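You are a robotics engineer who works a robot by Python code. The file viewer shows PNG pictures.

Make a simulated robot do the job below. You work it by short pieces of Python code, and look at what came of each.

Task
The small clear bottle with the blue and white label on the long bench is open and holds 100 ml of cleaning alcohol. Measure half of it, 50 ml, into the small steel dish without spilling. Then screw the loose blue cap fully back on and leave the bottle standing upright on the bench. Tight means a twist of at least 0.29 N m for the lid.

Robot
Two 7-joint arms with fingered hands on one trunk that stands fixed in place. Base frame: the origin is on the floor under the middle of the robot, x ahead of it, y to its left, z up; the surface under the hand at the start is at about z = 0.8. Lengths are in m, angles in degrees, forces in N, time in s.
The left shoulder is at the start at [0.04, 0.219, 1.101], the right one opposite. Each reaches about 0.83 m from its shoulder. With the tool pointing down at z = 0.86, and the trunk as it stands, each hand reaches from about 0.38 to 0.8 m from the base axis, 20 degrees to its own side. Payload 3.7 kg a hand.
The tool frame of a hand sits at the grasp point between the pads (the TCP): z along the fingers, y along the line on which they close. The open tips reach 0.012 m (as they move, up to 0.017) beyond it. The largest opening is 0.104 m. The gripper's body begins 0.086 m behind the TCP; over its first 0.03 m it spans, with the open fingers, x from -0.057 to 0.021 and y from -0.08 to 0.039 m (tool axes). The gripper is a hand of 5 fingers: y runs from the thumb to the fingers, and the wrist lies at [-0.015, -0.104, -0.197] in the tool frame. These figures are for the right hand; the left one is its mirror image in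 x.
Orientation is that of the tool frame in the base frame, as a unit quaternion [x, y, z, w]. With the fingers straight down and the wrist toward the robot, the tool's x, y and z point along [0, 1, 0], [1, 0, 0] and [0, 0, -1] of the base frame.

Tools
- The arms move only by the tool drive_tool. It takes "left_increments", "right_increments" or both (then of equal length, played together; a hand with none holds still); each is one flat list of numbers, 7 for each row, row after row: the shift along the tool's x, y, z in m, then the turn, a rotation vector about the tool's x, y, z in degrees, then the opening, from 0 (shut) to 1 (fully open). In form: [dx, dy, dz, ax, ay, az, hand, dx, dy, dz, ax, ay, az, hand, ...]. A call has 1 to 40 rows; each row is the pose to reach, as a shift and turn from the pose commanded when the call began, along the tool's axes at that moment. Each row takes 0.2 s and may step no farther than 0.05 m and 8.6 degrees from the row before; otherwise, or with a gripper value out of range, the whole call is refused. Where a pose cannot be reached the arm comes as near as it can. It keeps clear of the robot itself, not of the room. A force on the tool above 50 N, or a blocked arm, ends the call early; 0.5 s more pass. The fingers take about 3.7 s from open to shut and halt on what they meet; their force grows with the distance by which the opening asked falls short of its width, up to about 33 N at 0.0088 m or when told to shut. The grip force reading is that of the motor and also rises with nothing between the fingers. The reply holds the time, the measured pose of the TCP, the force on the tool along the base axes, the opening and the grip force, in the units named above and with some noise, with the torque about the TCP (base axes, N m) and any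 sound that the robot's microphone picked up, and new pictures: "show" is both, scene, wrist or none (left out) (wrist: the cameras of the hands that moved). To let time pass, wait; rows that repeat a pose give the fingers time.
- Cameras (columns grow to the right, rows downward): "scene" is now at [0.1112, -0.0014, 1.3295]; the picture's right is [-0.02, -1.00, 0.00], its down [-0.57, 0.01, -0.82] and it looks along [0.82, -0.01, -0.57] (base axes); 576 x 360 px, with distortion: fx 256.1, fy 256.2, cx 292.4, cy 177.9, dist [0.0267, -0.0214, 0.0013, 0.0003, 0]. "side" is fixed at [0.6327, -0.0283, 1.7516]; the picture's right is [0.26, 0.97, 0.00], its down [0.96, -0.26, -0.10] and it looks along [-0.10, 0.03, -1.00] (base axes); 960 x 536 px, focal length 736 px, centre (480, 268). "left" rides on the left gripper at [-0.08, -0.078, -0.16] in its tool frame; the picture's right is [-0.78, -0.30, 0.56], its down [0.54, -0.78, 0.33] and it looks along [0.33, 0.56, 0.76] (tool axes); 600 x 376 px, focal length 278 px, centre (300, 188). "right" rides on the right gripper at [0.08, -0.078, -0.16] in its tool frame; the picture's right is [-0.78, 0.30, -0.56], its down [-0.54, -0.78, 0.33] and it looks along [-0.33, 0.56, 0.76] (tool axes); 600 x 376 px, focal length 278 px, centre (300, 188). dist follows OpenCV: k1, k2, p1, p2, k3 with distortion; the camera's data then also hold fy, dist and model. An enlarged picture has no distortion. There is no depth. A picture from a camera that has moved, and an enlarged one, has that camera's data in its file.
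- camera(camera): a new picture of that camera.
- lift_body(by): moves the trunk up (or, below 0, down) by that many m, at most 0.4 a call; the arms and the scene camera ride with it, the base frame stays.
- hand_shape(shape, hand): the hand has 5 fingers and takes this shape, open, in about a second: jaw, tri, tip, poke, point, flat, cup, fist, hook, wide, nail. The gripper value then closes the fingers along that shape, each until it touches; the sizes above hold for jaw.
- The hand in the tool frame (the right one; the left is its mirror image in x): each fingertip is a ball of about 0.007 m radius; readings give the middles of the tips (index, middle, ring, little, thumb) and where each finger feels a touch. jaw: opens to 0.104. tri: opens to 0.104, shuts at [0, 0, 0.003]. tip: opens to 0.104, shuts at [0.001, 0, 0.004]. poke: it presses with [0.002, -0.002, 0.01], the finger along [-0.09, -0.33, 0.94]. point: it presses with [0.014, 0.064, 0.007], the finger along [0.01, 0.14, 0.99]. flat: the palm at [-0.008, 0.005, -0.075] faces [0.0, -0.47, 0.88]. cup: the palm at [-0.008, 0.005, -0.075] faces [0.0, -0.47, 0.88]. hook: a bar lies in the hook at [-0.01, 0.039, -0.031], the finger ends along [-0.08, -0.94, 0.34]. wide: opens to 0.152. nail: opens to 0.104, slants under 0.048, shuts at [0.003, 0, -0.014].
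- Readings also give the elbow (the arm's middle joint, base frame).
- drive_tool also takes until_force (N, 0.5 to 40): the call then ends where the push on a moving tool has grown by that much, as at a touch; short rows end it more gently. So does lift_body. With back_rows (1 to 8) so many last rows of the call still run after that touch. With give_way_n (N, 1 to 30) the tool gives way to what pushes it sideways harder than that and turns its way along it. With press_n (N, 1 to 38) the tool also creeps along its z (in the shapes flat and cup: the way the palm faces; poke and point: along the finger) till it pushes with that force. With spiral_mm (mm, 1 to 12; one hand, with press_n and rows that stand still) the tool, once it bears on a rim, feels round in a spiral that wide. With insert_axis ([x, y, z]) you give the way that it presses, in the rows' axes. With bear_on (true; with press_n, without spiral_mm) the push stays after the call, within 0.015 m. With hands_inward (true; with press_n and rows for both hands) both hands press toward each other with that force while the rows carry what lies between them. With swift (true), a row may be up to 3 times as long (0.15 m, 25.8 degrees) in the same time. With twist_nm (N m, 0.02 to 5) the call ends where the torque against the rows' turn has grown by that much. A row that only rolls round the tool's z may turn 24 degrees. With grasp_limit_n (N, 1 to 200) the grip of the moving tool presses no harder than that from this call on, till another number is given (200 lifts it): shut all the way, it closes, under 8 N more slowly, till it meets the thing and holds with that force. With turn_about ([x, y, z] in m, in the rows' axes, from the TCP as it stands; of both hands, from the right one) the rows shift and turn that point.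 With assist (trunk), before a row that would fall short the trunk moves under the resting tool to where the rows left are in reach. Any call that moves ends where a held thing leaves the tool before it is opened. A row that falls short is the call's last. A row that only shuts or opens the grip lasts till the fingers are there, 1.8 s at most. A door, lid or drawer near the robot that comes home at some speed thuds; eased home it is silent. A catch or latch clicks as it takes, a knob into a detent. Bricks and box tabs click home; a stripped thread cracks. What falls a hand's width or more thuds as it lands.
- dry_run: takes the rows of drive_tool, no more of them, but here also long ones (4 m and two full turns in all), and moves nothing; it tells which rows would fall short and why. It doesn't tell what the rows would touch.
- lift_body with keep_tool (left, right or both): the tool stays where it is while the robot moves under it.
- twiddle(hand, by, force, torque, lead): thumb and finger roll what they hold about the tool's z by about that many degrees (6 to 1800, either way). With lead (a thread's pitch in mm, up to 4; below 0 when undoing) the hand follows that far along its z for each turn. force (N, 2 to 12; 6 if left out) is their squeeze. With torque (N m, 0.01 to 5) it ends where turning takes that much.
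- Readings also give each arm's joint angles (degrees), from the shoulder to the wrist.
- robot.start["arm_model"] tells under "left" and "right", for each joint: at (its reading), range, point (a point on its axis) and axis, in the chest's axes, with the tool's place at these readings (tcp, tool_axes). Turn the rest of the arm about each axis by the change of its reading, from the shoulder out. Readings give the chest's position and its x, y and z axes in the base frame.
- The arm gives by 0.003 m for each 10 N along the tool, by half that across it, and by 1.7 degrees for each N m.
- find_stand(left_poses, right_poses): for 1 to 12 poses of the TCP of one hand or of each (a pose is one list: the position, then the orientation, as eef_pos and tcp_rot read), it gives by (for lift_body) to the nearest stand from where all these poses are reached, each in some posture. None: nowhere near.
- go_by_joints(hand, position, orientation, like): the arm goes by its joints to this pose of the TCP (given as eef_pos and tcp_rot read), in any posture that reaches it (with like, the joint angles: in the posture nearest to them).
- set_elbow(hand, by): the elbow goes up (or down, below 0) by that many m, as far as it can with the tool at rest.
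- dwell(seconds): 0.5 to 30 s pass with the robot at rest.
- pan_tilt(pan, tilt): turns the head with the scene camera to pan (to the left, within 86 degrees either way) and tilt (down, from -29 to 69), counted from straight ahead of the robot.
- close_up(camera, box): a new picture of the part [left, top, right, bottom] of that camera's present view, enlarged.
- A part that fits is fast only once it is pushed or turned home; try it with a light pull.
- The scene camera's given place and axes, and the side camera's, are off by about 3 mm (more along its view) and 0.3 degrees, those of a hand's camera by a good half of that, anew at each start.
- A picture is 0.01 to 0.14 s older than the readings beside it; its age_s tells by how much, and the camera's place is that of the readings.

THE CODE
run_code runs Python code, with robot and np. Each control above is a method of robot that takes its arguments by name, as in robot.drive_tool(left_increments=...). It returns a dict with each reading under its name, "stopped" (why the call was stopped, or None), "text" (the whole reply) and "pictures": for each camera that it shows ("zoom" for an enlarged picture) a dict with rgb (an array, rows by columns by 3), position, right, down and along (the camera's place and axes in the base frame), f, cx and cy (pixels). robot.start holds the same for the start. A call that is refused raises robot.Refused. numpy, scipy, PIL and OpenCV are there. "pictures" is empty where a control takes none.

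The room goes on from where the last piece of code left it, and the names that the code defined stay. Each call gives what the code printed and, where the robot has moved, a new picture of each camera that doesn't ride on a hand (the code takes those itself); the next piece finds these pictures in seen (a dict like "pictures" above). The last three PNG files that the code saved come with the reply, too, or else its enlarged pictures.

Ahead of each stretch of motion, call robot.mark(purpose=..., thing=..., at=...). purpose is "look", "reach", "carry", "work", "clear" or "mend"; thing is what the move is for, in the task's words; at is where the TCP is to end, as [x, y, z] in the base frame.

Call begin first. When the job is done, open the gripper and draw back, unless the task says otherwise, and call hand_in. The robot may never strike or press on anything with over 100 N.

Request:
begin()

```text
The code runs in /workdir/runs/start0.
time: 0.0
left_eef_pos: [0.5027, 0.2292, 1.132]
left_tcp_rot: [0.707, 0.708, -0.001, -0.001]
left_wrist_force: [-0.3, 0.4, 0.1]
left_wrist_torque: [0.01, 0.04, 0.02]
left_grip_width: 0.1033
left_gripper_force: 0.1
left_shape: jaw
left_fingertips: [[-0.0056, 0.0582, 0.003], [0.0114, 0.0586, 0.0032], [0.0277, 0.0596, 0.0002], [0.0435, 0.058, -0.019], [-0.0007, -0.0593, 0.0021]]
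left_joint angles: [91.6, 41.8, -45.5, 100.0, 66.3, -111.5, 43.4]
left_elbow: [0.2849, 0.4207, 1.1208]
right_eef_pos: [0.5494, -0.2162, 1.1058]
right_tcp_rot: [0.707, 0.707, 0.0, -0.001]
right_wrist_force: [-0.2, -0.2, 0.1]
right_wrist_torque: [0.01, -0.02, -0.01]
right_grip_width: 0.1036
right_gripper_force: 0.1
right_shape: jaw
right_fingertips: [[0.0064, 0.0573, 0.0031], [-0.0111, 0.0596, 0.0045], [-0.0277, 0.0591, -0.0004], [-0.043, 0.0575, -0.0191], [0.0001, -0.0585, 0.0022]]
right_joint angles: [95.2, 40.8, -57.8, 92.5, -113.4, 100.2, -137.2]
right_elbow: [0.2874, -0.4142, 1.1347]
trunk travel left (down, up): [-0.338, 0.133]
chest position: [0.0027, 0.0012, 1.1007]
chest axes: [[1.0, 0.0004, -0.0023], [-0.0004, 1.0, -0.0001], [0.0023, 0.0001, 1.0]]
head pan, tilt: [-1.0, 34.8]
at 0 s; pictures: scene, side
```

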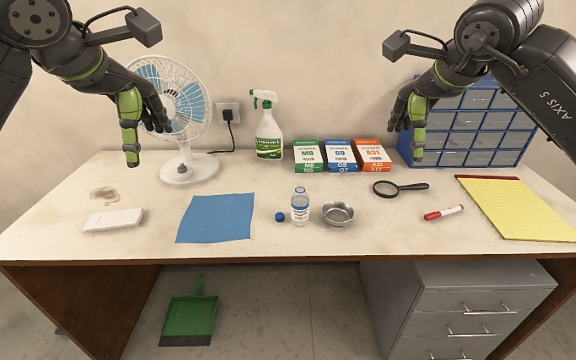

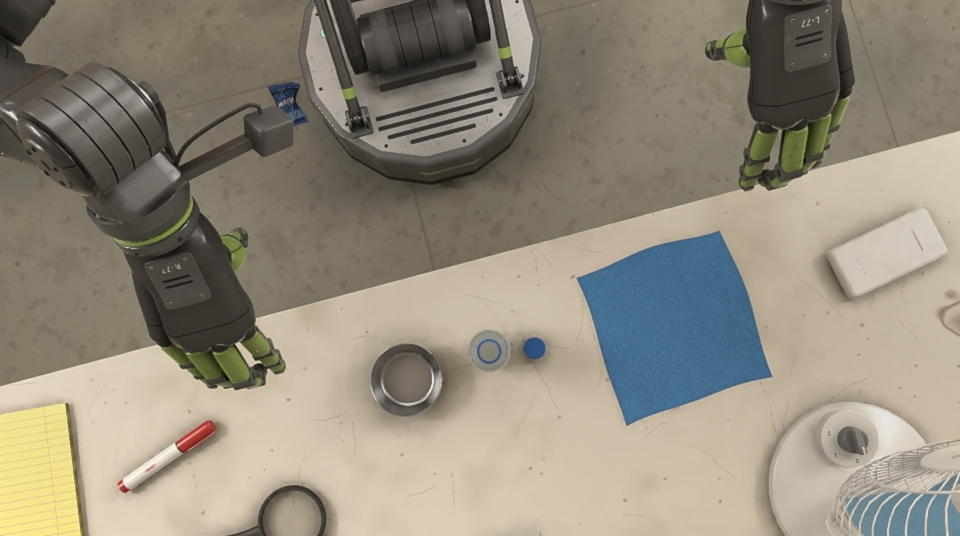

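```python
print(robot.start.keys())
print(robot.start['text'])
print(robot.start['arm_model'])
for k,v in robot.start['pictures'].items():
    print(k,{a:b for a,b in v.items() if a!='rgb'})
z1=robot.close_up(camera='scene',box=[264,175,360,235])
z2=robot.close_up(camera='side',box=[360,300,560,430])
for z in (z1,z2):
    print(z['text']);print({a:b for a,b in z['pictures']['zoom'].items() if a!='rgb'}, z['pictures']['zoom']['rgb'].shape)
```

```text
dict_keys(['stopped', 'text', 'time', 'left_eef_pos', 'left_tcp_rot', 'left_wrist_force', 'left_wrist_torque', 'left_grip_width', 'left_gripper_force', 'left_shape', 'left_fingertips', 'left_joint angles', 'left_elbow', 'right_eef_pos', 'right_tcp_rot', 'right_wrist_force', 'right_wrist_torque', 'right_grip_width', 'right_gripper_force', 'right_shape', 'right_fingertips', 'right_joint angles', 'right_elbow', 'trunk travel left (down, up)', 'chest position', 'chest axes', 'head pan, tilt', 'pictures', 'arm_model'])
time: 0.0
left_eef_pos: [0.5027, 0.2292, 1.132]
left_tcp_rot: [0.707, 0.708, -0.001, -0.001]
left_wrist_force: [-0.3, 0.4, 0.1]
left_wrist_torque: [0.01, 0.04, 0.02]
left_grip_width: 0.1033
left_gripper_force: 0.1
left_shape: jaw
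left_fingertips: [[-0.0056, 0.0582, 0.003], [0.0114, 0.0586, 0.0032], [0.0277, 0.0596, 0.0002], [0.0435, 0.058, -0.019], [-0.0007, -0.0593, 0.0021]]
left_joint angles: [91.6, 41.8, -45.5, 100.0, 66.3, -111.5, 43.4]
left_elbow: [0.2849, 0.4207, 1.1208]
right_eef_pos: [0.5494, -0.2162, 1.1058]
right_tcp_rot: [0.707, 0.707, 0.0, -0.001]
right_wrist_force: [-0.2, -0.2, 0.1]
right_wrist_torque: [0.01, -0.02, -0.01]
right_grip_width: 0.1036
right_gripper_force: 0.1
right_shape: jaw
right_fingertips: [[0.0064, 0.0573, 0.0031], [-0.0111, 0.0596, 0.0045], [-0.0277, 0.0591, -0.0004], [-0.043, 0.0575, -0.0191], [0.0001, -0.0585, 0.0022]]
right_joint angles: [95.2, 40.8, -57.8, 92.5, -113.4, 100.2, -137.2]
right_elbow: [0.2874, -0.4142, 1.1347]
trunk travel left (down, up): [-0.338, 0.133]
chest position: [0.0027, 0.0012, 1.1007]
chest axes: [[1.0, 0.0004, -0.0023], [-0.0004, 1.0, -0.0001], [0.0023, 0.0001, 1.0]]
head pan, tilt: [-1.0, 34.8]
{'left': {'at': [91.64, 41.8, -45.45, 100.01, 66.28, -111.53, 43.41], 'range': [[-66.0, 170.0], [-23.0, 147.0], [-147.0, 147.0], [2.0, 144.0], [-164.0, 164.0], [-115.0, 115.0], [-172.0, 172.0]], 'point': [[0.0375, 0.1506, 0.0007], [0.0375, 0.2191, 0.0007], [0.1084, 0.2825, 0.0029], [0.2829, 0.4199, 0.0223], [0.3288, 0.3713, 0.0909], [0.3919, 0.244, 0.2305], [0.4251, 0.244, 0.1867]], 'axis': [[0.0, -1.0, -0.0001], [-0.0309, -0.0001, 0.9995], [-0.7451, -0.6665, -0.023], [0.4893, -0.5229, -0.698], [-0.3167, 0.6391, -0.7009], [-0.547, -0.7267, -0.4155], [-0.6046, -0.0003, 0.7966]], 'slides': [False, False, False, False, False, False, False], 'tcp': [0.497, 0.2291, 0.0336], 'tool_axes': [[-0.0006, 1.0, 0.0], [1.0, 0.0006, 0.0034], [0.0034, 0.0, -1.0]]}, 'right': {'at': [95.25, 40.82, -57.84, 92.45, -113.41, 100.21, -137.24], 'range': [[-66.0, 170.0],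 [-23.0, 147.0], [-147.0, 147.0], [2.0, 144.0], [-164.0, 164.0], [-115.0, 115.0], [-172.0, 172.0]], 'point': [[0.0375, -0.1507, 0.0007], [0.0375, -0.2192, 0.0007], [0.1092, -0.2814, 0.0074], [0.2865, -0.4137, 0.0348], [0.3459, -0.3637, 0.0909], [0.4391, -0.2307, 0.206], [0.4723, -0.2306, 0.1622]], 'axis': [[0.0, -1.0, -0.0001], [0.0937, 0.0001, -0.9956], [0.7534, -0.6537, 0.0709], [-0.4257, -0.4028, 0.8102], [0.4684, 0.668, 0.5782], [-0.5413, 0.7342, -0.4098], [0.6042, 0.0007, -0.7968]], 'slides': [False, False, False, False, False, False, False], 'tcp': [0.5441, -0.2155, 0.0091], 'tool_axes': [[-0.0005, 1.0, 0.0005], [1.0, 0.0004, 0.003], [0.003, 0.0005, -1.0]]}}
scene {'position': array([ 0.1112, -0.0014,  1.3295]), 'right': array([-1.670e-02, -9.999e-01,  1.000e-04]), 'down': array([-0.5724,  0.0095, -0.8199]), 'along': array([ 0.8198, -0.0138, -0.5725]), 'f': 256.1, 'cx': 292.4, 'cy': 177.9, 'fy': 256.2, 'dist': array([ 0.0267, -0.0214,  0.0013,  0.0003,  0.    ]), 'model': 'radial', 'age_s': 0.109}
right {'position': array([ 0.4707, -0.1363,  1.2676]), 'right': array([ 0.2978, -0.7758,  0.5563]), 'down': array([-0.7769, -0.5355, -0.331 ]), 'along': array([ 0.5547, -0.3337, -0.7622]), 'f': 277.7, 'cx': 300.0, 'cy': 188.0, 'age_s': 0.128}
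left {'position': array([0.4239, 0.1499, 1.2916]), 'right': array([-0.2966, -0.7766, -0.5559]), 'down': array([-0.7777,  0.5342, -0.3313]), 'along': array([ 0.5543,  0.334 , -0.7623]), 'f': 277.7, 'cx': 300.0, 'cy': 188.0, 'age_s': 0.126}
side {'position': array([ 0.6327, -0.0283,  1.7516]), 'right': array([0.2565, 0.9665, 0.    ]), 'down': array([ 0.9618, -0.2552, -0.0987]), 'along': array([-0.0954,  0.0253, -0.9951]), 'f': 736.3, 'cx': 480.0, 'cy': 268.0, 'age_s': 0.122}
5.99 times; it has an f, cx and cy of its own
{'position': array([ 0.1112, -0.0014,  1.3295]), 'right': array([-1.670e-02, -9.999e-01,  1.000e-04]), 'down': array([-0.5724,  0.0095, -0.8199]), 'along': array([ 0.8198, -0.0138, -0.5725]), 'f': 1532.9, 'cx': 170.9, 'cy': 17.6, 'age_s': 0.109} (358, 576, 3)
4.12 times; it has an f, cx and cy of its own
{'position': array([ 0.6327, -0.0283,  1.7516]), 'right': array([0.2565, 0.9665, 0.    ]), 'down': array([ 0.9618, -0.2552, -0.0987]), 'along': array([-0.0954,  0.0253, -0.9951]), 'f': 3035.9, 'cx': 562.5, 'cy': -131.9, 'age_s': 0.122} (536, 960, 3)
at 0 s; pictures: 002_zoom.png, 003_zoom.png
```

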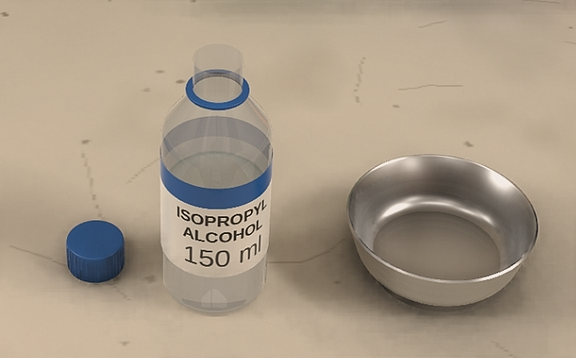

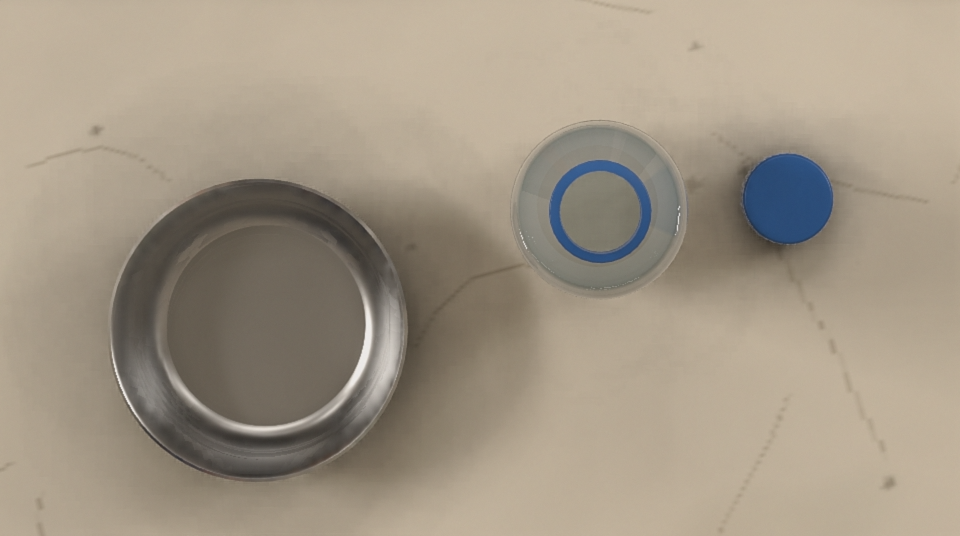

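```python
from PIL import Image
import cv2
from scipy.spatial.transform import Rotation as Rot
def ray(p,u,v):
    d=p['along']+p['right']*(u-p['cx'])/p['f']+p['down']*(v-p['cy'])/p.get('fy',p['f'])
    return np.array(p['position']),d/np.linalg.norm(d)
def atz(p,u,v,z):
    o,d=ray(p,u,v); return o+d*(z-o[2])/d[2]
def proj(p,X):
    X=np.array(X)-p['position']
    z=X@p['along']
    return np.stack([p['cx']+p['f']*(X@p['right'])/z,p['cy']+p.get('fy',p['f'])*(X@p['down'])/z],-1)
def tri(*rs):
    A=np.zeros((3,3));b=np.zeros(3)
    for o,d in rs:
        M=np.eye(3)-np.outer(d,d);A+=M;b+=M@o
    x=np.linalg.solve(A,b)
    return x,[np.linalg.norm((np.eye(3)-np.outer(d,d))@(x-o)) for o,d in rs]
np.set_printoptions(precision=4,suppress=True)
a=z1['pictures']['zoom'];b=z2['pictures']['zoom']
print('ring',tri(ray(a,217.5,89.5),ray(b,600,211)))
print('captop',tri(ray(a,95,239),ray(b,788,198)))
print('dishrim',tri(ray(a,443.5,217),ray(b,259,330)))
print('dishbottom',tri(ray(a,437,252),ray(b,266,326)))
z3=robot.close_up(camera='scene',box=[272,180,328,232]);z4=robot.close_up(camera='side',box=[460,320,560,380])
for z in (z3,z4):
    print(z['text']);print({a:b for a,b in z['pictures']['zoom'].items() if a!='rgb'}, z['pictures']['zoom']['rgb'].shape)
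im=z3['pictures']['zoom']['rgb']
Image.fromarray(im).resize((im.shape[1]*3,im.shape[0]*3),Image.BICUBIC).save('a.png')
Image.fromarray(np.hstack([robot.start['pictures'][k]['rgb'] for k in('left','right')])).save('b.png')
```

```text
ring (array([ 0.646 , -0.0261,  0.9175]), [np.float64(0.004801716068301847), np.float64(0.00480171606830184)])
captop (array([0.6588, 0.0311, 0.8172]), [np.float64(0.005010114995658724), np.float64(0.005010114995658725)])
dishrim (array([ 0.6548, -0.1346,  0.8325]), [np.float64(0.0060872288227589956), np.float64(0.006087228822759073)])
dishbottom (array([ 0.6548, -0.1342,  0.8096]), [np.float64(0.0056213239438924565), np.float64(0.005621323943892455)])
6.91 times; it has an f, cx and cy of its own
{'position': array([ 0.1112, -0.0014,  1.3295]), 'right': array([-0.0167, -0.9999,  0.0001]), 'down': array([-0.5724,  0.0095, -0.8199]), 'along': array([ 0.8198, -0.0138, -0.5725]), 'f': 1769.3, 'cx': 235.5, 'cy': -14.7, 'age_s': 0.109} (358, 576, 3)
8.93 times; it has an f, cx and cy of its own
{'position': array([ 0.6327, -0.0283,  1.7516]), 'right': array([0.2565, 0.9665, 0.    ]), 'down': array([ 0.9618, -0.2552, -0.0987]), 'along': array([-0.0954,  0.0253, -0.9951]), 'f': 6577.8, 'cx': 212.0, 'cy': -464.5, 'age_s': 0.122} (536, 960, 3)
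at 0 s; pictures: a.png, b.png
```

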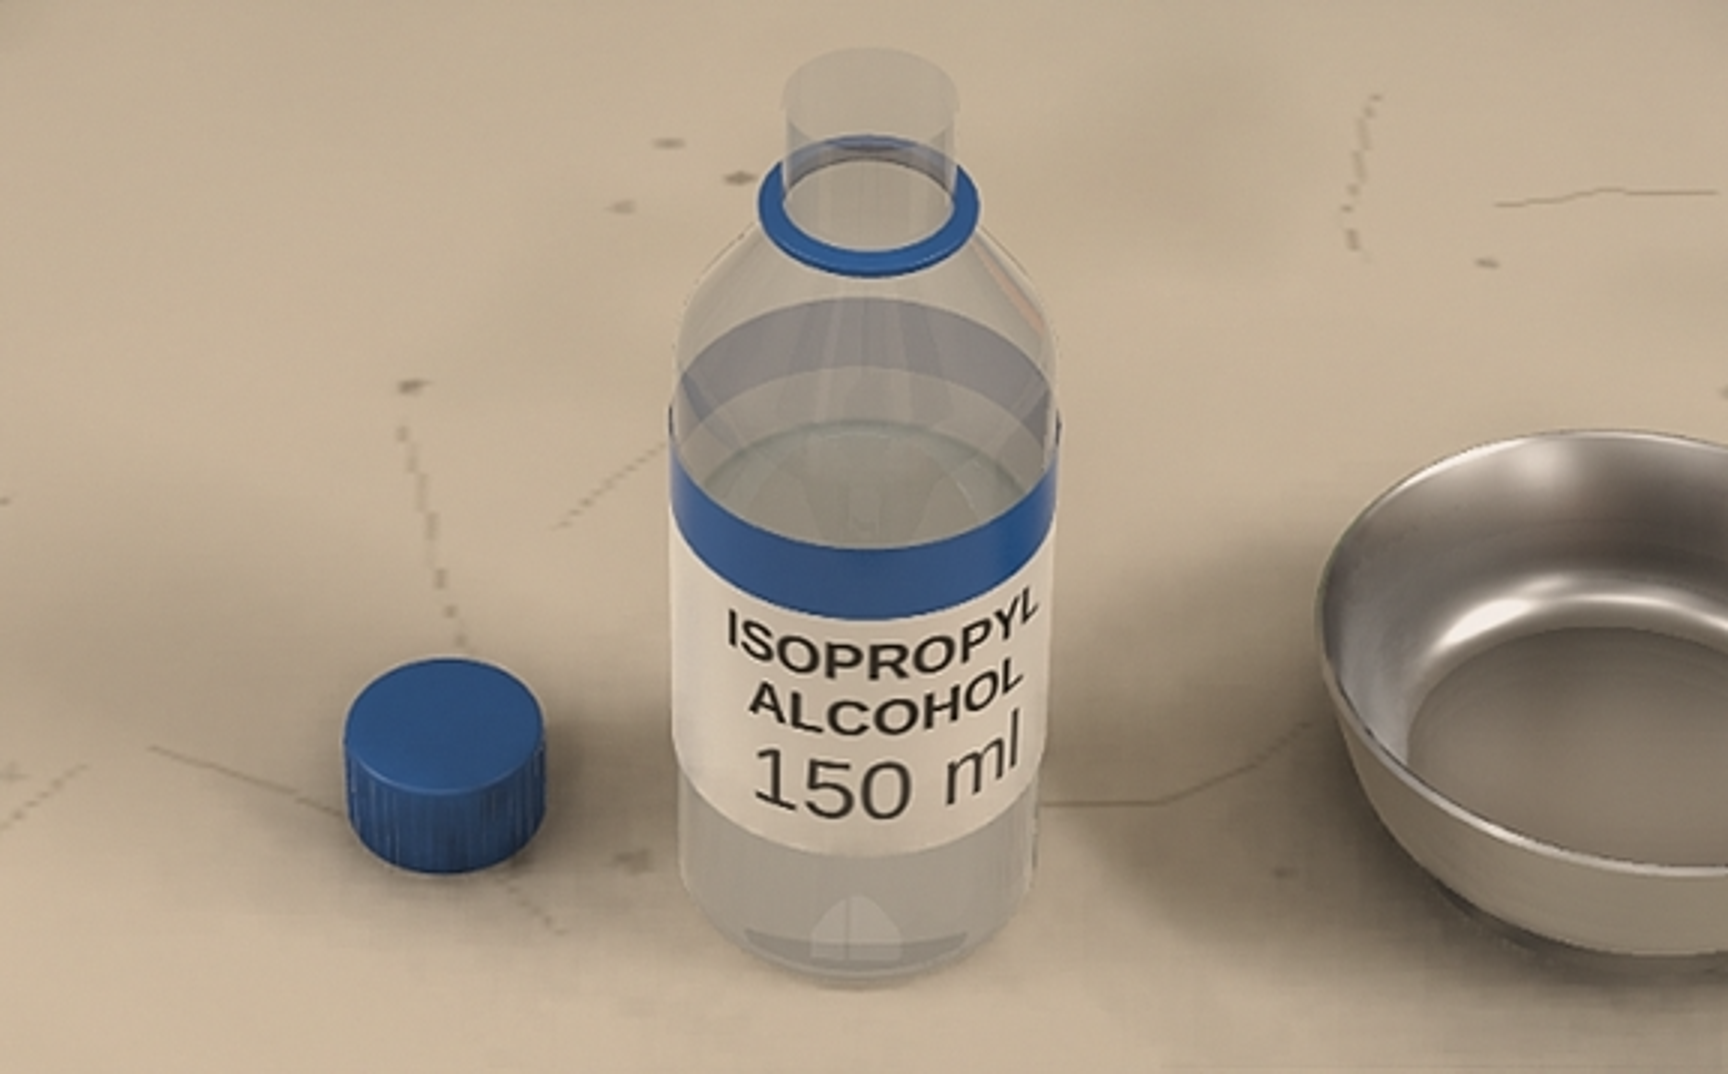

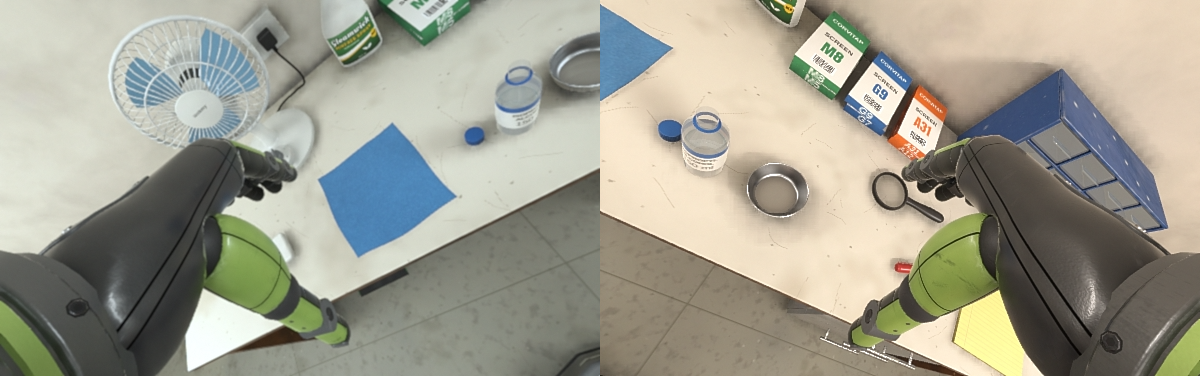

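```python
z5=robot.close_up(camera='left',box=[450,30,600,155]);z6=robot.close_up(camera='right',box=[45,95,220,225])
for z in (z5,z6):
    print(z['text']);print({a:b for a,b in z['pictures']['zoom'].items() if a!='rgb'}, z['pictures']['zoom']['rgb'].shape)
def up(im,k,name):
    Image.fromarray(im).resize((int(im.shape[1]*k),int(im.shape[0]*k)),Image.BICUBIC).save(name)
up(z5['pictures']['zoom']['rgb'],2,'a.png');up(z6['pictures']['zoom']['rgb'],2,'b.png');up(z4['pictures']['zoom']['rgb'],1,'c.png')
```

```text
3.01 times; it has an f, cx and cy of its own
{'position': array([0.4239, 0.1499, 1.2916]), 'right': array([-0.2966, -0.7766, -0.5559]), 'down': array([-0.7777,  0.5342, -0.3313]), 'along': array([ 0.5543,  0.334 , -0.7623]), 'f': 835.3, 'cx': -302.4, 'cy': 475.3, 'age_s': 0.126} (376, 600, 3)
2.89 times; it has an f, cx and cy of its own
{'position': array([ 0.4707, -0.1363,  1.2676]), 'right': array([ 0.2978, -0.7758,  0.5563]), 'down': array([-0.7769, -0.5355, -0.331 ]), 'along': array([ 0.5547, -0.3337, -0.7622]), 'f': 803.1, 'cx': 784.5, 'cy': 269.0, 'age_s': 0.128} (376, 600, 3)
at 0 s; pictures: a.png, b.png, c.png
```

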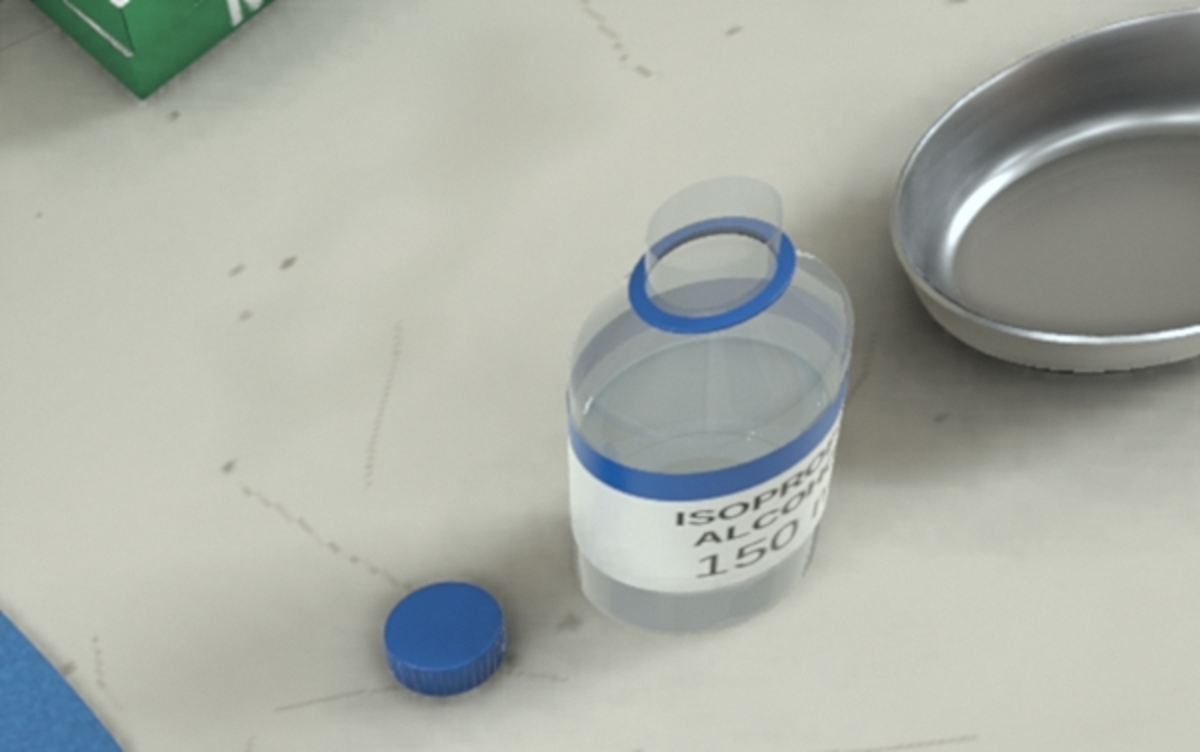

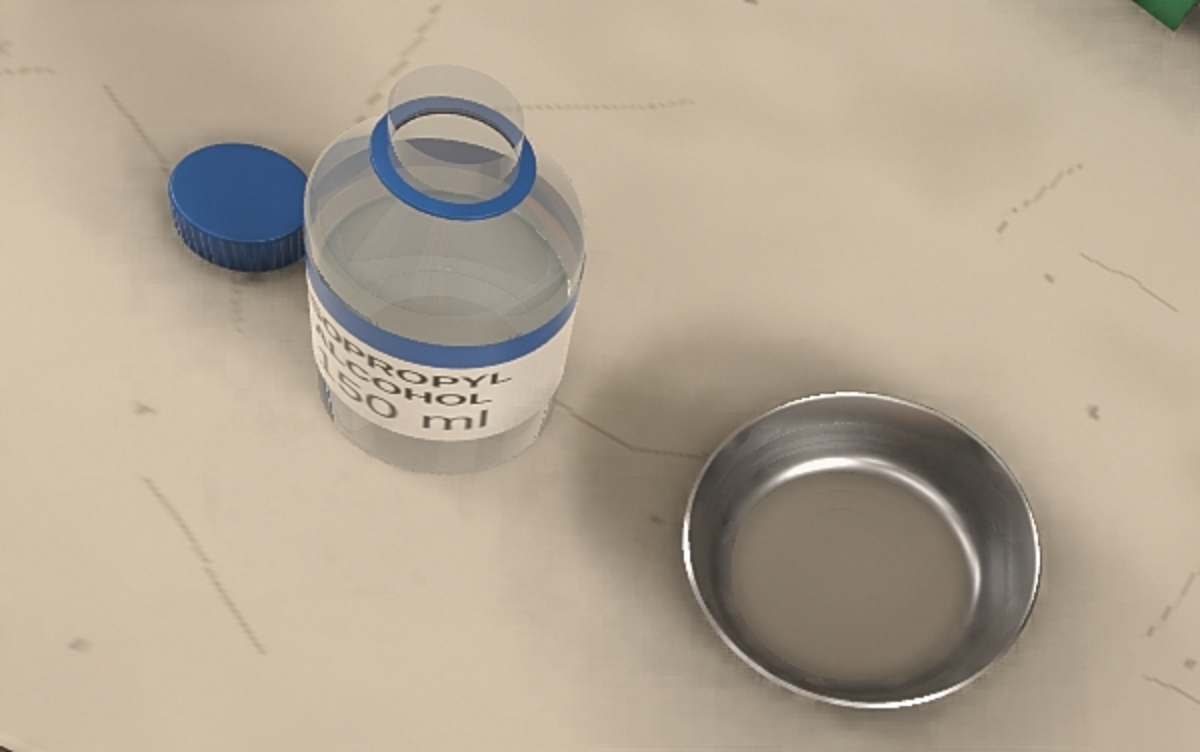

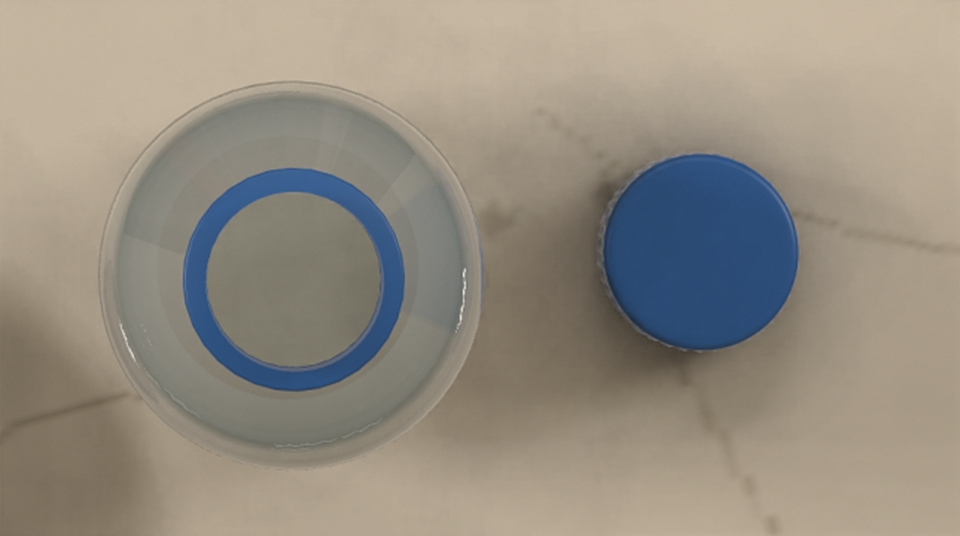

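```python
from scipy.optimize import least_squares
P={'sc':z1['pictures']['zoom'],'sc3':z3['pictures']['zoom'],'si':z2['pictures']['zoom'],'si4':z4['pictures']['zoom'],'l':z5['pictures']['zoom'],'r':z6['pictures']['zoom']}
camof={'sc':'scene','sc3':'scene','si':'side','si4':'side','l':'left','r':'right'}
obs={
'ring':[('sc3',869/3,205/3),('si4',294,279.5),('l',712/2,274/2),('r',453.5/2,157.5/2)],
'cap':[('sc3',444/3,726/3),('si4',702,251.5),('l',444/2,626/2),('r',238/2,192.5/2)],
'A':[('sc3',630/3,858/3),('l',568/2,622/2),('si4',490,215)],
'B':[('sc3',410/3,386/3),('l',228/2,467/2),('si',889,483)],
'C':[('sc3',1283/3,872/3),('l',940/2,417/2),('r',656/2,519/2),('si',410,246)],
'D':[('sc3',1160/3,803/3),('r',632/2,448/2),('si',470,281)],
'dish':[('sc',443.5,217),('si',259,330),('r',862/2,549/2)],
}
for k,o in obs.items():
    x,e=tri(*[ray(P[c],u,v) for c,u,v in o]);print(k,x,np.array(e))
    hh=[ray(P[c],u,v) for c,u,v in o if c in 'lr']
    if len(hh)==2: print('   hands',tri(*hh))
cams=['scene','side','left','right']
def corr(p,c):
    q=dict(p);R=Rot.from_rotvec(c[3:]).as_matrix()
    q['position']=p['position']+c[:3]
    for k in('right','down','along'):q[k]=R@p[k]
    return q
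names=list(obs)
def res(x):
    C={c:x[6*i:6*i+6] for i,c in enumerate(cams)};X=x[24:].reshape(-1,3);r=[]
    for c in cams:
        s=1 if c in('scene','side') else .55
        r+=list(C[c][:3]/(0.003*s))+list(C[c][3:]/(np.radians(.3)*s))
    for n,Xn in zip(names,X):
        for c,u,v in obs[n]:
            q=corr(P[c],C[camof[c]]);o,d=ray(q,u,v)
            r+=list(((np.eye(3)-np.outer(d,d))@(Xn-o))/(0.0004 if n!='dish' else .0015))
    zs=[X[names.index(n)][2] for n in 'ABCD'];r+=list((np.array(zs)-np.mean(zs))/0.0002)
    return np.array(r)
x0=np.concatenate([np.zeros(24)]+[tri(*[ray(P[c],u,v) for c,u,v in obs[n]])[0] for n in names])
s=least_squares(res,x0,x_scale=1e-3);print(s.cost)
CC={c:s.x[6*i:6*i+6] for i,c in enumerate(cams)}
for c in cams:print(c,CC[c][:3],np.degrees(CC[c][3:]))
for n,X in zip(names,s.x[24:].reshape(-1,3)):print(n,X)
cov=np.linalg.inv(s.jac.T@s.jac);print(np.sqrt(np.diag(cov))[24:30])
```

```text
ring [ 0.6469 -0.0259  0.9155] [0.0053 0.0047 0.0018 0.0015]
   hands (array([ 0.6485, -0.0258,  0.9124]), [np.float64(0.0011645247810187814), np.float64(0.0011645247810188213)])
cap [0.6593 0.0315 0.8148] [0.0054 0.0049 0.0016 0.0019]
   hands (array([0.6602, 0.032 , 0.8119]), [np.float64(0.001459879795796918), np.float64(0.0014598797957964852)])
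A [0.6477 0.0056 0.8014] [0.0054 0.0021 0.0038]
B [0.7523 0.04   0.8005] [0.006  0.0017 0.0043]
C [ 0.6442 -0.0853  0.7994] [0.0056 0.0028 0.002  0.0051]
   hands (array([ 0.6466, -0.0859,  0.7939]), [np.float64(0.0018301026090403942), np.float64(0.001830102609040267)])
D [ 0.6578 -0.0703  0.8   ] [0.0046 0.0014 0.0054]
dish [ 0.6535 -0.1345  0.8322] [0.0061 0.0063 0.0022]
11.701972786645147
scene [ 0.0004  0.0018 -0.001 ] [0.0395 0.0559 0.2722]
side [ 0.     -0.0025  0.0002] [-0.1698 -0.0376  0.0374]
left [-0.001  -0.0003  0.0009] [-0.0995  0.088  -0.1081]
right [ 0.0009  0.0005 -0.0007] [-0.0026 -0.1181  0.0205]
ring [ 0.6471 -0.0264  0.915 ]
cap [0.6594 0.031  0.8139]
A [0.648  0.0046 0.7987]
B [0.7524 0.0393 0.7986]
C [ 0.6445 -0.086   0.7987]
D [ 0.6591 -0.0703  0.7986]
dish [ 0.6553 -0.1347  0.8299]
[0.0019 0.0014 0.0029 0.0021 0.0015 0.0036]
at 0 s; pictures: none, as the robot has not moved
```

```python
Q={k:corr(P[k],CC[camof[k]]) for k in P}
ZT=0.7987;BX=np.array([0.6471,-0.0264])
def circ(c,r,z,n=200):
    t=np.linspace(0,2*np.pi,n);return np.stack([c[0]+r*np.cos(t),c[1]+r*np.sin(t),z+0*t],-1)
def ext(p,c,r,z,k=3):
    uv=proj(p,circ(c,r,z))*k;return uv[:,0].min(),uv[:,0].max(),uv[:,1].min(),uv[:,1].max()
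def fitc(vals,c=BX,p=Q['sc3'],k=3,r0=None):
    def f(x):
        e=ext(p,c,x[0] if r0 is None else r0,x[1],k)
        out=[]
        if vals[0] is not None: out.append((e[1]-e[0])-(vals[1]-vals[0]))
        for i in(2,3):
            if vals[i] is not None: out.append(e[i]-vals[i])
        return out+[1e-6*(x[0]-.02)]
    s=least_squares(f,[.02,.85],x_scale=1e-3);return s.x[0]*1e3,(s.x[1]-ZT)*1e3,s.fun
print('label top',fitc((669,1061,297,548)))
print('band bottom',fitc((None,None,365,621)))
print('label bottom',fitc((672,1047,None,856)))
print('ring',fitc((758,980,134,277)))
print('mouth',fitc((781,960,46,None)))
print('liquid far edge r23',fitc((None,None,420,None),r0=.0235))
print('bottom',fitc((680,1037,None,988)))
print('cap top',fitc((343,545,657,794),c=[.6594,.031]))
print('cap bottom',fitc((346,546,None,874),c=[.6594,.031]))
print('dish',fitc((348,539,154,281),c=[.6553,-.1347],p=Q['sc'],k=1))
p=Q['si4']
for nm,d,z in(('outer',383,.885),('ring',221,.915),('ringin',176,.915),('liq',350,.858),('cap',195,.814)):
    print(nm,d/p['f']*((np.array([*BX,z])-p['position'])@p['along'])*500)
p=Q['si'];print('dish',298/p['f']*(1.7516-.83)/.995*500, 198/p['f']*(1.7516-.80)/.995*500, atz(p,259,330,.83))
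zz=robot.close_up(camera='scene',box=[286,180,316,206]);im=zz['pictures']['zoom']['rgb']
def enh(im,lo=1,hi=99):
    im=im.astype(float);a,b=np.percentile(im,lo),np.percentile(im,hi);return np.clip((im-a)/(b-a)*255,0,255).astype(np.uint8)
def avgzoom(cam,box,n=6):
    zs=[robot.close_up(camera=cam,box=box)['pictures']['zoom'] for i in range(n)]
    q=dict(zs[0]);q['rgb']=np.mean([z['rgb'] for z in zs],0).round().astype(np.uint8)
    for k in('position','right','down','along'):q[k]=np.mean([z[k] for z in zs],0)
    return q
q=avgzoom('scene',[272,180,328,232]);im=q['rgb'][:,200:380].astype(float)
im=np.clip((im-np.array([120,105,90]))*3,0,255).astype(np.uint8);up(im,4,'a.png')
```

```text
label top (np.float64(25.664502904336686), np.float64(80.84086015684878), array([-0.47  , -0.7517,  0.7077,  0.    ]))
band bottom (np.float64(25.848455313037462), np.float64(68.70203001439867), array([-0., -0.,  0.]))
label bottom (np.float64(25.678206901381692), np.float64(26.71034325914434), array([-0.,  0.,  0.]))
ring (np.float64(14.249814104063175), np.float64(116.3166942936793), array([ 1.8653,  3.1034, -2.998 , -0.    ]))
mouth (np.float64(11.232185693915971), np.float64(133.08479835291743), array([-0.,  0., -0.]))
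liquid far edge r23 (np.float64(20.0), np.float64(60.911044572545926), array([-0.,  0.]))
bottom (np.float64(24.940091596046383), np.float64(1.1300708829689032), array([0., 0., 0.]))
cap top (np.float64(14.079888073878447), np.float64(15.488101490170102), array([-0.7432, -1.0918,  1.0584, -0.    ]))
cap bottom (np.float64(14.154554569599219), np.float64(0.4487983508405513), array([ 0., -0., -0.]))
dish (np.float64(44.931141525417274), np.float64(33.7638780398849), array([-0.3812, -0.5974,  0.5394,  0.    ]))
outer 25.07938316497451
ring 13.969827970839686
ringin 11.125292863655133
liq 23.633397342940643
cap 13.816263217198008
dish 45.45882348267574 31.187393868449593 [ 0.6565 -0.1341  0.83  ]
at 0 s; pictures: a.png
```

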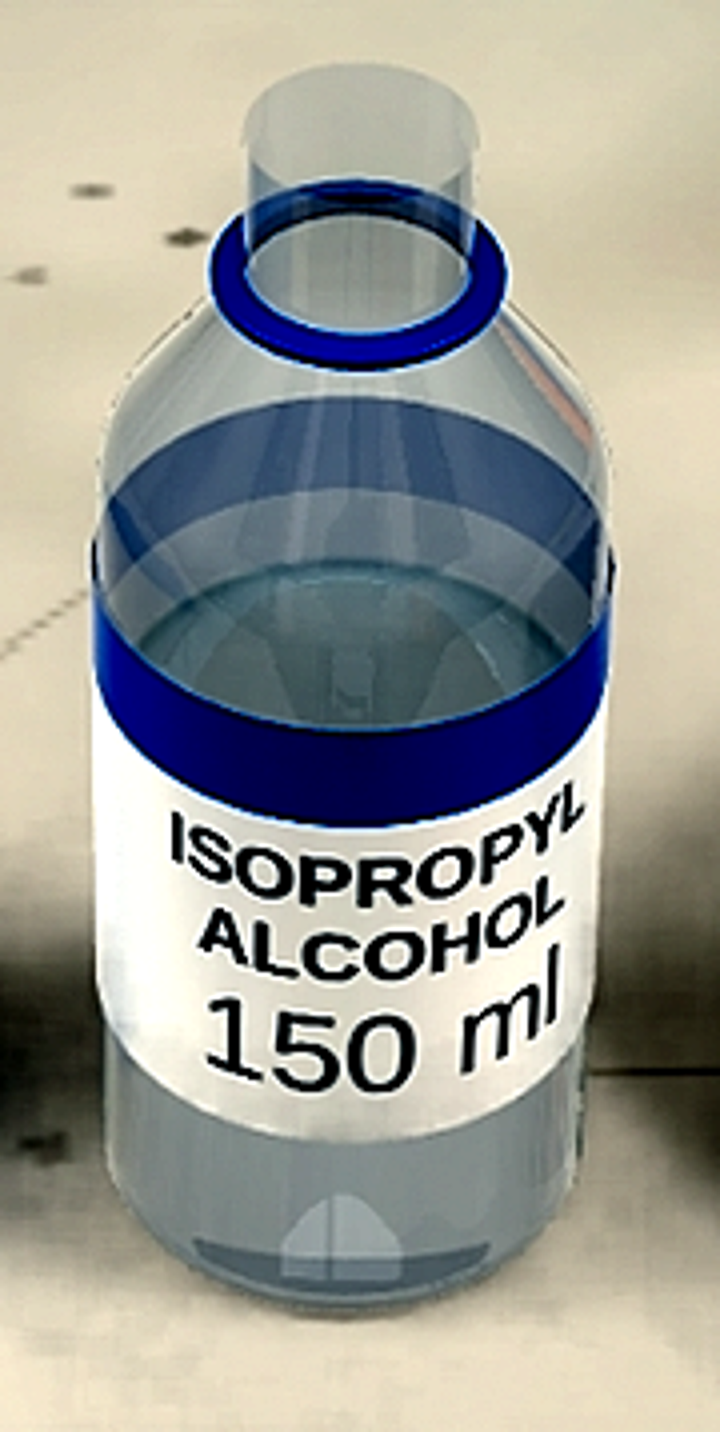

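```python
# silhouette fit of the shoulder: largest radius at each height that stays inside the outline
sil_L=[(205,298),(170,330),(140,362),(115,402),(101,445),(97,490),(97,530)]
sil_R=[(507,303),(545,340),(575,375),(598,415),(609,455),(611,495),(610,540)]
p=Q['sc3']
def tolocal(u,v): return (u/4+200,v/4)
for h in range(84,120,3):
    rr=[]
    for sil in(sil_L,sil_R):
        s_=np.array(sil,float);t=np.linspace(0,len(s_)-1,200)
        pts=[atz(p,*tolocal(np.interp(a,range(len(s_)),s_[:,0]),np.interp(a,range(len(s_)),s_[:,1])),ZT+h/1e3) for a in t]
        rr.append(min(np.linalg.norm(x[:2]-BX) for x in pts))
    print(h,np.round(np.mean(rr)*1e3,1),end=' | ')
print()
AM=robot.start['arm_model']
def fk(side,q,st=None):
    st=st or robot.start
    m=AM[side];R=np.eye(3);t=np.zeros(3);pts=[]
    for i in range(7):
        a=np.array(m['axis'][i]);a=a/np.linalg.norm(a);c=np.array(m['point'][i]);pts.append(R@c+t)
        Ri=Rot.from_rotvec(a*np.radians(q[i]-m['at'][i])).as_matrix()
        t=R@(c-Ri@c)+t;R=R@Ri
    C=np.array(st['chest axes']).T;c0=np.array(st['chest position'])
    return C@(R@np.array(m['tcp'])+t)+c0,C@R@np.array(m['tool_axes']).T,np.array(pts)@C.T+c0
print(fk('right',AM['right']['at'])[:2])
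def Rside(yaw,pitch):
    y,p_=np.radians([yaw,pitch]);z=np.array([np.cos(y)*np.cos(p_),np.sin(y)*np.cos(p_),-np.sin(p_)]);yy=np.array([np.sin(y),-np.cos(y),0])
    return np.stack([np.cross(yy,z),yy,z],1)
cmd={s_:(np.array(robot.start[s_+'_eef_pos']),Rot.from_quat(robot.start[s_+'_tcp_rot']).as_matrix()) for s_ in('left','right')}
def rows(side,poses,base=None):
    p0,R0=base or cmd[side];out=[]
    for p_,R,g in poses:
        out+=list(R0.T@(p_-p0))+list(np.degrees(Rot.from_matrix(R0.T@R).as_rotvec()))+[g]
    return [float(x) for x in out]
def Rax(a,deg): return Rot.from_rotvec(np.array(a,float)/np.linalg.norm(a)*np.radians(deg)).as_matrix()
DISH=np.array([0.6558,-0.1344])
G=np.array([*BX,0.880])
for yaw in(45,60,75):
    Rg=Rside(yaw,22)
    r=robot.dry_run(right_increments=rows('right',[(G-0.09*Rg[:,2]+[0,0,.02],Rg,1),(G,Rg,1)]))
    print(yaw,r['text'])
print(r.keys())
```

```text
84 25.2 | 87 25.1 | 90 25.0 | 93 24.8 | 96 23.8 | 99 22.1 | 102 20.1 | 105 17.9 | 108 15.9 | 111 14.7 | 114 14.5 | 117 15.2 | 
(array([ 0.5469, -0.2141,  1.1086]), array([[-0.0009,  1.    ,  0.0007],
       [ 1.    ,  0.0008,  0.0004],
       [ 0.0004,  0.0007, -1.    ]]))
45 right hand would fall short: row 1, 2 (row 1: joint 5 at its end (1 is at the shoulder); short by 0.038 m and 13.0 degrees; another posture of the arm reaches the last pose; with assist the robot looks for a place from which the rows are in reach)
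right fingertips at the last pose, as now bent (base frame): [[0.69, -0.063, 0.886], [0.687, -0.068, 0.87], [0.68, -0.075, 0.856], [0.662, -0.09, 0.849], [0.605, 0.017, 0.881]]
60 right hand would fall short: row 2 (row 2: joint 5 at its end (1 is at the shoulder); short by 0.027 m and 0.0 degrees; another posture of the arm reaches the last pose; with assist the robot looks for a place from which the rows are in reach)
right fingertips at the last pose, as now bent (base frame): [[0.699, -0.05, 0.886], [0.697, -0.056, 0.87], [0.692, -0.064, 0.856], [0.678, -0.084, 0.849], [0.596, 0.005, 0.881]]
75 every row is in reach
right fingertips at the last pose, as now bent (base frame): [[0.703, -0.036, 0.886], [0.703, -0.041, 0.87], [0.7, -0.051, 0.856], [0.692, -0.073, 0.849], [0.589, -0.009, 0.881]]
dict_keys(['stopped', 'text', 'every row is in reach', 'right fingertips at the last pose, as now bent (base frame)', 'pictures'])
at 0 s; pictures: scene, side
```

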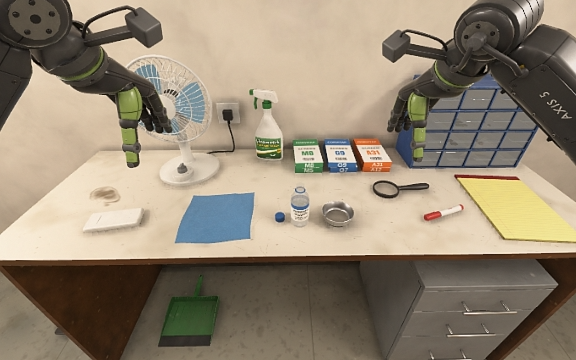

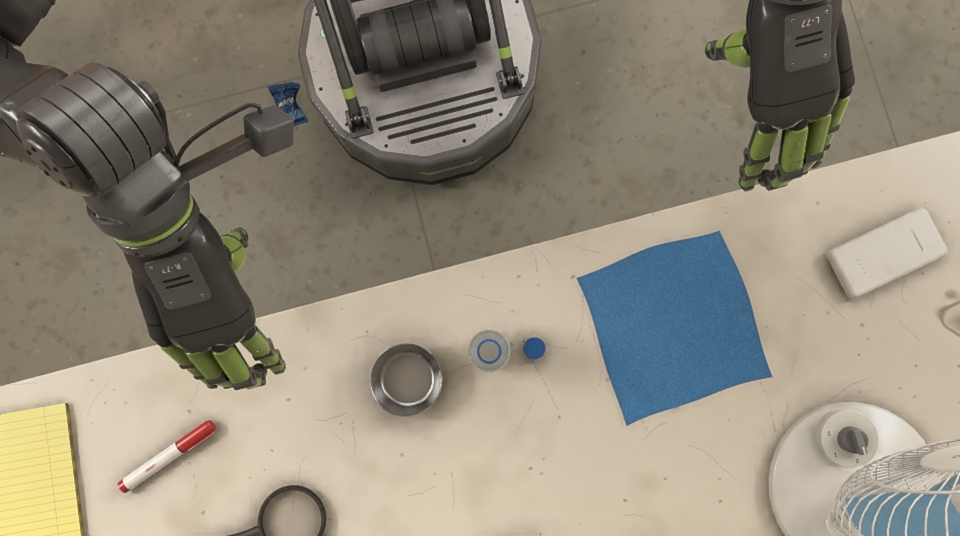

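```python
from scipy.spatial.transform import Slerp
def ikstep(side,q,p,R,st=None):
    q=np.array(q,float);rg=np.array(AM[side]['range'])
    def err(q):
        p_,R_,_=fk(side,q,st);return np.concatenate([p-p_,0.3*Rot.from_matrix(R@R_.T).as_rotvec()])
    for it in range(12):
        e=err(q)
        if np.linalg.norm(e)<2e-4:break
        J=np.stack([(e-err(q+np.eye(7)[i]*.01))/.01 for i in range(7)],1)
        dq=J.T@np.linalg.solve(J@J.T+1e-8*np.eye(6),e)
        q=np.clip(q+dq*min(1,10/np.abs(dq).max()),rg[:,0],rg[:,1])
    return q,np.linalg.norm(err(q))
def slerp(R0,R1,t): return Rot.from_rotvec(Rot.from_matrix(R1@R0.T).as_rotvec()*t).as_matrix()@R0
def line(a,b,n): return [(a[0]+(b[0]-a[0])*t,slerp(a[1],b[1],t)) for t in np.linspace(0,1,n+1)[1:]]
def sim(side,q,poses):
    for ps in poses:q,e=ikstep(side,q,ps[0],ps[1])
    pts=fk(side,q)[2]
    return q,'q %s e %.4f elbow %s wrist %s'%(np.round(q),e,pts[3].round(3),pts[5].round(3))
for yaw,pitch in((70,22),(80,22),(90,22)):
    Rg=Rside(yaw,pitch);q=AM['right']['at'];print('yaw',yaw)
    pre=(G-0.09*Rg[:,2]+[0,0,.02],Rg)
    q,t=sim('right',q,line(cmd['right'],pre,15));print(' pre',t)
    q,t=sim('right',q,line(pre,(G,Rg),5));print(' G',t);qg=q
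    for dyaw in(90,110):
        d=np.array([np.cos(np.radians(dyaw)),np.sin(np.radians(dyaw)),0]);ax=np.cross([0,0,1],d)
        p1=np.array([*DISH,0.93])-d*.065
        q,t=sim('right',qg,line((G,Rg),(p1,Rg),8));print('  d',dyaw,'carry',t)
        prev=(p1,Rg)
        for an in(30,60,90):
            nx=(p1-[0,0,.06*an/90],Rax(ax,an)@Rg);q,t=sim('right',q,line(prev,nx,6));prev=nx;print('     ',an,t)
```

```text
yaw 70
 pre q [  43.   40.  -43.   98. -137.   33.  -90.] e 0.0000 elbow [ 0.223 -0.412  0.928] wrist [ 0.456 -0.246  0.994]
 G q [  42.   25.  -45.   86. -149.   30.  -89.] e 0.0000 elbow [ 0.249 -0.337  0.894] wrist [ 0.485 -0.168  0.94 ]
  d 90 carry q [  54.   50.  -55.   83.  -99.   21. -119.] e 0.0000 elbow [ 0.221 -0.451  0.983] wrist [ 0.493 -0.341  0.99 ]
      30 q [  62.   48.  -61.   89. -131.   40. -108.] e 0.0000 elbow [ 0.243 -0.443  1.005] wrist [ 0.493 -0.292  1.033]
      60 q [  69.   42.  -70.   91. -149.   60. -112.] e 0.0000 elbow [ 0.276 -0.414  1.018] wrist [ 0.493 -0.218  1.042]
      90 q [  73.   32.  -82.   88. -164.   76. -120.] e 0.0004 elbow [ 0.31  -0.368  1.024] wrist [ 0.493 -0.139  1.011]
  d 110 carry q [  56.   46.  -56.   77.  -94.   22. -125.] e 0.0000 elbow [ 0.239 -0.436  0.983] wrist [ 0.515 -0.337  0.99 ]
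      30 q [  58.   46.  -58.   84. -135.   27. -111.] e 0.0000 elbow [ 0.242 -0.435  0.986] wrist [ 0.502 -0.299  1.001]
      60 q [  54.   42.  -57.   90. -164.   37. -114.] e 0.0085 elbow [ 0.245 -0.42   0.965] wrist [ 0.484 -0.252  0.987]
      90 q [  35.   26.  -32.   94. -164.   43. -153.] e 0.1378 elbow [ 0.219 -0.346  0.872] wrist [ 0.462 -0.206  0.959]
yaw 80
 pre q [  47.   39.  -42.   86. -104.   32. -124.] e 0.0000 elbow [ 0.239 -0.405  0.939] wrist [ 0.497 -0.276  0.994]
 G q [  47.   26.  -47.   78. -117.   27. -119.] e 0.0000 elbow [ 0.261 -0.344  0.911] wrist [ 0.512 -0.194  0.94 ]
  d 90 carry q [  48.   42.  -37.   73.  -81.   38. -150.] e 0.0000 elbow [ 0.234 -0.419  0.95 ] wrist [ 0.52  -0.367  0.99 ]
      30 q [  61.   44.  -52.   80. -111.   46. -134.] e 0.0000 elbow [ 0.254 -0.428  0.995] wrist [ 0.52  -0.315  1.046]
      60 q [  69.   39.  -64.   84. -136.   63. -129.] e 0.0000 elbow [ 0.286 -0.401  1.018] wrist [ 0.52  -0.231  1.065]
      90 q [  74.   29.  -77.   81. -154.   79. -131.] e 0.0000 elbow [ 0.319 -0.353  1.028] wrist [ 0.52  -0.139  1.038]
  d 110 carry q [  52.   38.  -37.   66.  -80.   40. -154.] e 0.0000 elbow [ 0.254 -0.402  0.954] wrist [ 0.542 -0.363  0.99 ]
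      30 q [  57.   42.  -49.   76. -108.   36. -145.] e 0.0000 elbow [ 0.253 -0.419  0.978] wrist [ 0.527 -0.321  1.017]
      60 q [  58.   41.  -55.   86. -144.   41. -136.] e 0.0000 elbow [ 0.258 -0.414  0.977] wrist [ 0.506 -0.262  1.016]
      90 q [  59.   38.  -66.   91. -164.   50. -133.] e 0.0620 elbow [ 0.267 -0.4    0.974] wrist [ 0.483 -0.201  0.983]
yaw 90
 pre q [  51.   32.  -37.   71.  -84.   44. -152.] e 0.0000 elbow [ 0.265 -0.375  0.94 ] wrist [ 0.543 -0.298  0.994]
 G q [  49.   23.  -42.   68.  -91.   35. -151.] e 0.0000 elbow [ 0.273 -0.329  0.916] wrist [ 0.543 -0.215  0.94 ]
  d 90 carry q [  52.   35.  -30.   59.  -74.   54. -167.] e 0.0000 elbow [ 0.26  -0.392  0.952] wrist [ 0.551 -0.388  0.99 ]
      30 q [  63.   39.  -47.   69. -100.   56. -152.] e 0.0000 elbow [ 0.274 -0.406  0.996] wrist [ 0.551 -0.333  1.056]
      60 q [  72.   35.  -62.   74. -124.   68. -143.] e 0.0000 elbow [ 0.301 -0.384  1.027] wrist [ 0.551 -0.242  1.083]
      90 q [  78.   25.  -76.   71. -144.   81. -141.] e 0.0000 elbow [ 0.331 -0.332  1.042] wrist [ 0.551 -0.139  1.058]
  d 110 carry q [  57.   31.  -31.   50.  -75.   56. -171.] e 0.0000 elbow [ 0.282 -0.373  0.964] wrist [ 0.574 -0.384  0.99 ]
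      30 q [  60.   37.  -43.   65.  -96.   48. -165.] e 0.0000 elbow [ 0.274 -0.396  0.981] wrist [ 0.557 -0.338  1.033]
      60 q [  63.   38.  -55.   79. -128.   48. -153.] e 0.0000 elbow [ 0.275 -0.402  0.992] wrist [ 0.532 -0.269  1.042]
      90 q [  62.   35.  -64.   86. -160.   56. -147.] e 0.0000 elbow [ 0.283 -0.385  0.984] wrist [ 0.505 -0.195  1.011]
at 0 s; pictures: none, as the robot has not moved
```

```python
grip={'left':1.0,'right':1.0}
last=robot.start
def meas(side,r=None):
    r=r or last;return np.array(r[side+'_eef_pos']),Rot.from_quat(r[side+'_tcp_rot']).as_matrix()
def ease(t): return t*t*(3-2*t)
def bez(pts,t):
    pts=[np.array(p,float) for p in pts]
    while len(pts)>1: pts=[a+(b-a)*t for a,b in zip(pts,pts[1:])]
    return pts[0]
def brief(r,side):
    print('t',r['time'],'stopped',r['stopped'])
    for k in r:
        if k.startswith(side) or not(k.startswith(('left','right')) or k in('text','pictures','time','stopped','chest axes','head pan, tilt','trunk travel left (down, up)')): print('  ',k,r[k])
def drive(side,poses,quiet=False,**kw):
    global last
    poses=[(p[0],p[1],p[2] if len(p)>2 else grip[side]) for p in poses]
    r=robot.drive_tool(**{side+'_increments':rows(side,poses)},**kw);last=r
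    grip[side]=poses[-1][2]
    cmd[side]=meas(side,r) if r['stopped'] else (poses[-1][0].copy(),poses[-1][1].copy())
    m=meas(side,r)
    if not quiet or r['stopped']: brief(r,side)
    print('   err',(m[0]-poses[-1][0])*1e3,np.degrees(Rot.from_matrix(m[1]@poses[-1][1].T).as_rotvec()))
    return r
def dry(side,poses):
    poses=[(p[0],p[1],p[2] if len(p)>2 else grip[side]) for p in poses]
    pp=[cmd[side]]+poses
    print('max step',max(np.linalg.norm(a[0]-b[0]) for a,b in zip(pp,pp[1:])),max(np.degrees(Rot.from_matrix(a[1]@b[1].T).magnitude()) for a,b in zip(pp,pp[1:])))
    r=robot.dry_run(**{side+'_increments':rows(side,poses)});print(r['text']);return 'every row is in reach' in r['text']
Rg=Rside(78,20);G=np.array([*BX,0.879])
pre=G-0.06*Rg[:,2]
p0,R0=cmd['right'];n=17
path=[(bez([p0,p0+[.04,.01,-.05],pre-0.08*Rg[:,2]+[0,0,.02],pre],ease(t)),slerp(R0,Rg,ease(t)),1-0.15*t) for t in np.linspace(0,1,n+1)[1:]]
if dry('right',path):
    robot.mark(purpose='reach',thing='the small clear bottle',at=G.tolist())
    r=drive('right',path,show='wrist')
    up(r['pictures']['right']['rgb'],2,'a.png')
```

```text
max step 0.025358034903379564 6.241640971572491
every row is in reach
right fingertips at the last pose, as now bent (base frame): [[0.692, -0.088, 0.906], [0.692, -0.093, 0.89], [0.69, -0.103, 0.875], [0.683, -0.125, 0.868], [0.577, -0.067, 0.901]]
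t 4.7 stopped None
   right_eef_pos [0.6346, -0.0816, 0.9031]
   right_tcp_rot [0.637, 0.517, 0.444, -0.361]
   right_wrist_force [0.0, -0.4, -0.3]
   right_wrist_torque [0.0, 0.0, -0.06]
   right_grip_width 0.0878
   right_gripper_force 0.1
   right_shape jaw
   right_fingertips [[0.0061, 0.0512, 0.0039], [-0.0115, 0.0507, 0.0037], [-0.0272, 0.0524, 0.0002], [-0.0417, 0.0519, -0.0162], [-0.0006, -0.052, 0.0032]]
   right_joint angles [44.8, 35.5, -45.2, 86.1, -112.9, 26.2, -116.7]
   right_elbow [0.2375, -0.388, 0.9229]
   right joints allow a turn about the tool's z of [120.0, 0.0]
   chest position [0.0027, 0.0014, 1.1007]
   err [-0.7776 -0.0505  3.5788] [-0.1935  0.0887  0.1595]
at 5 s; pictures: scene, side, a.png
```

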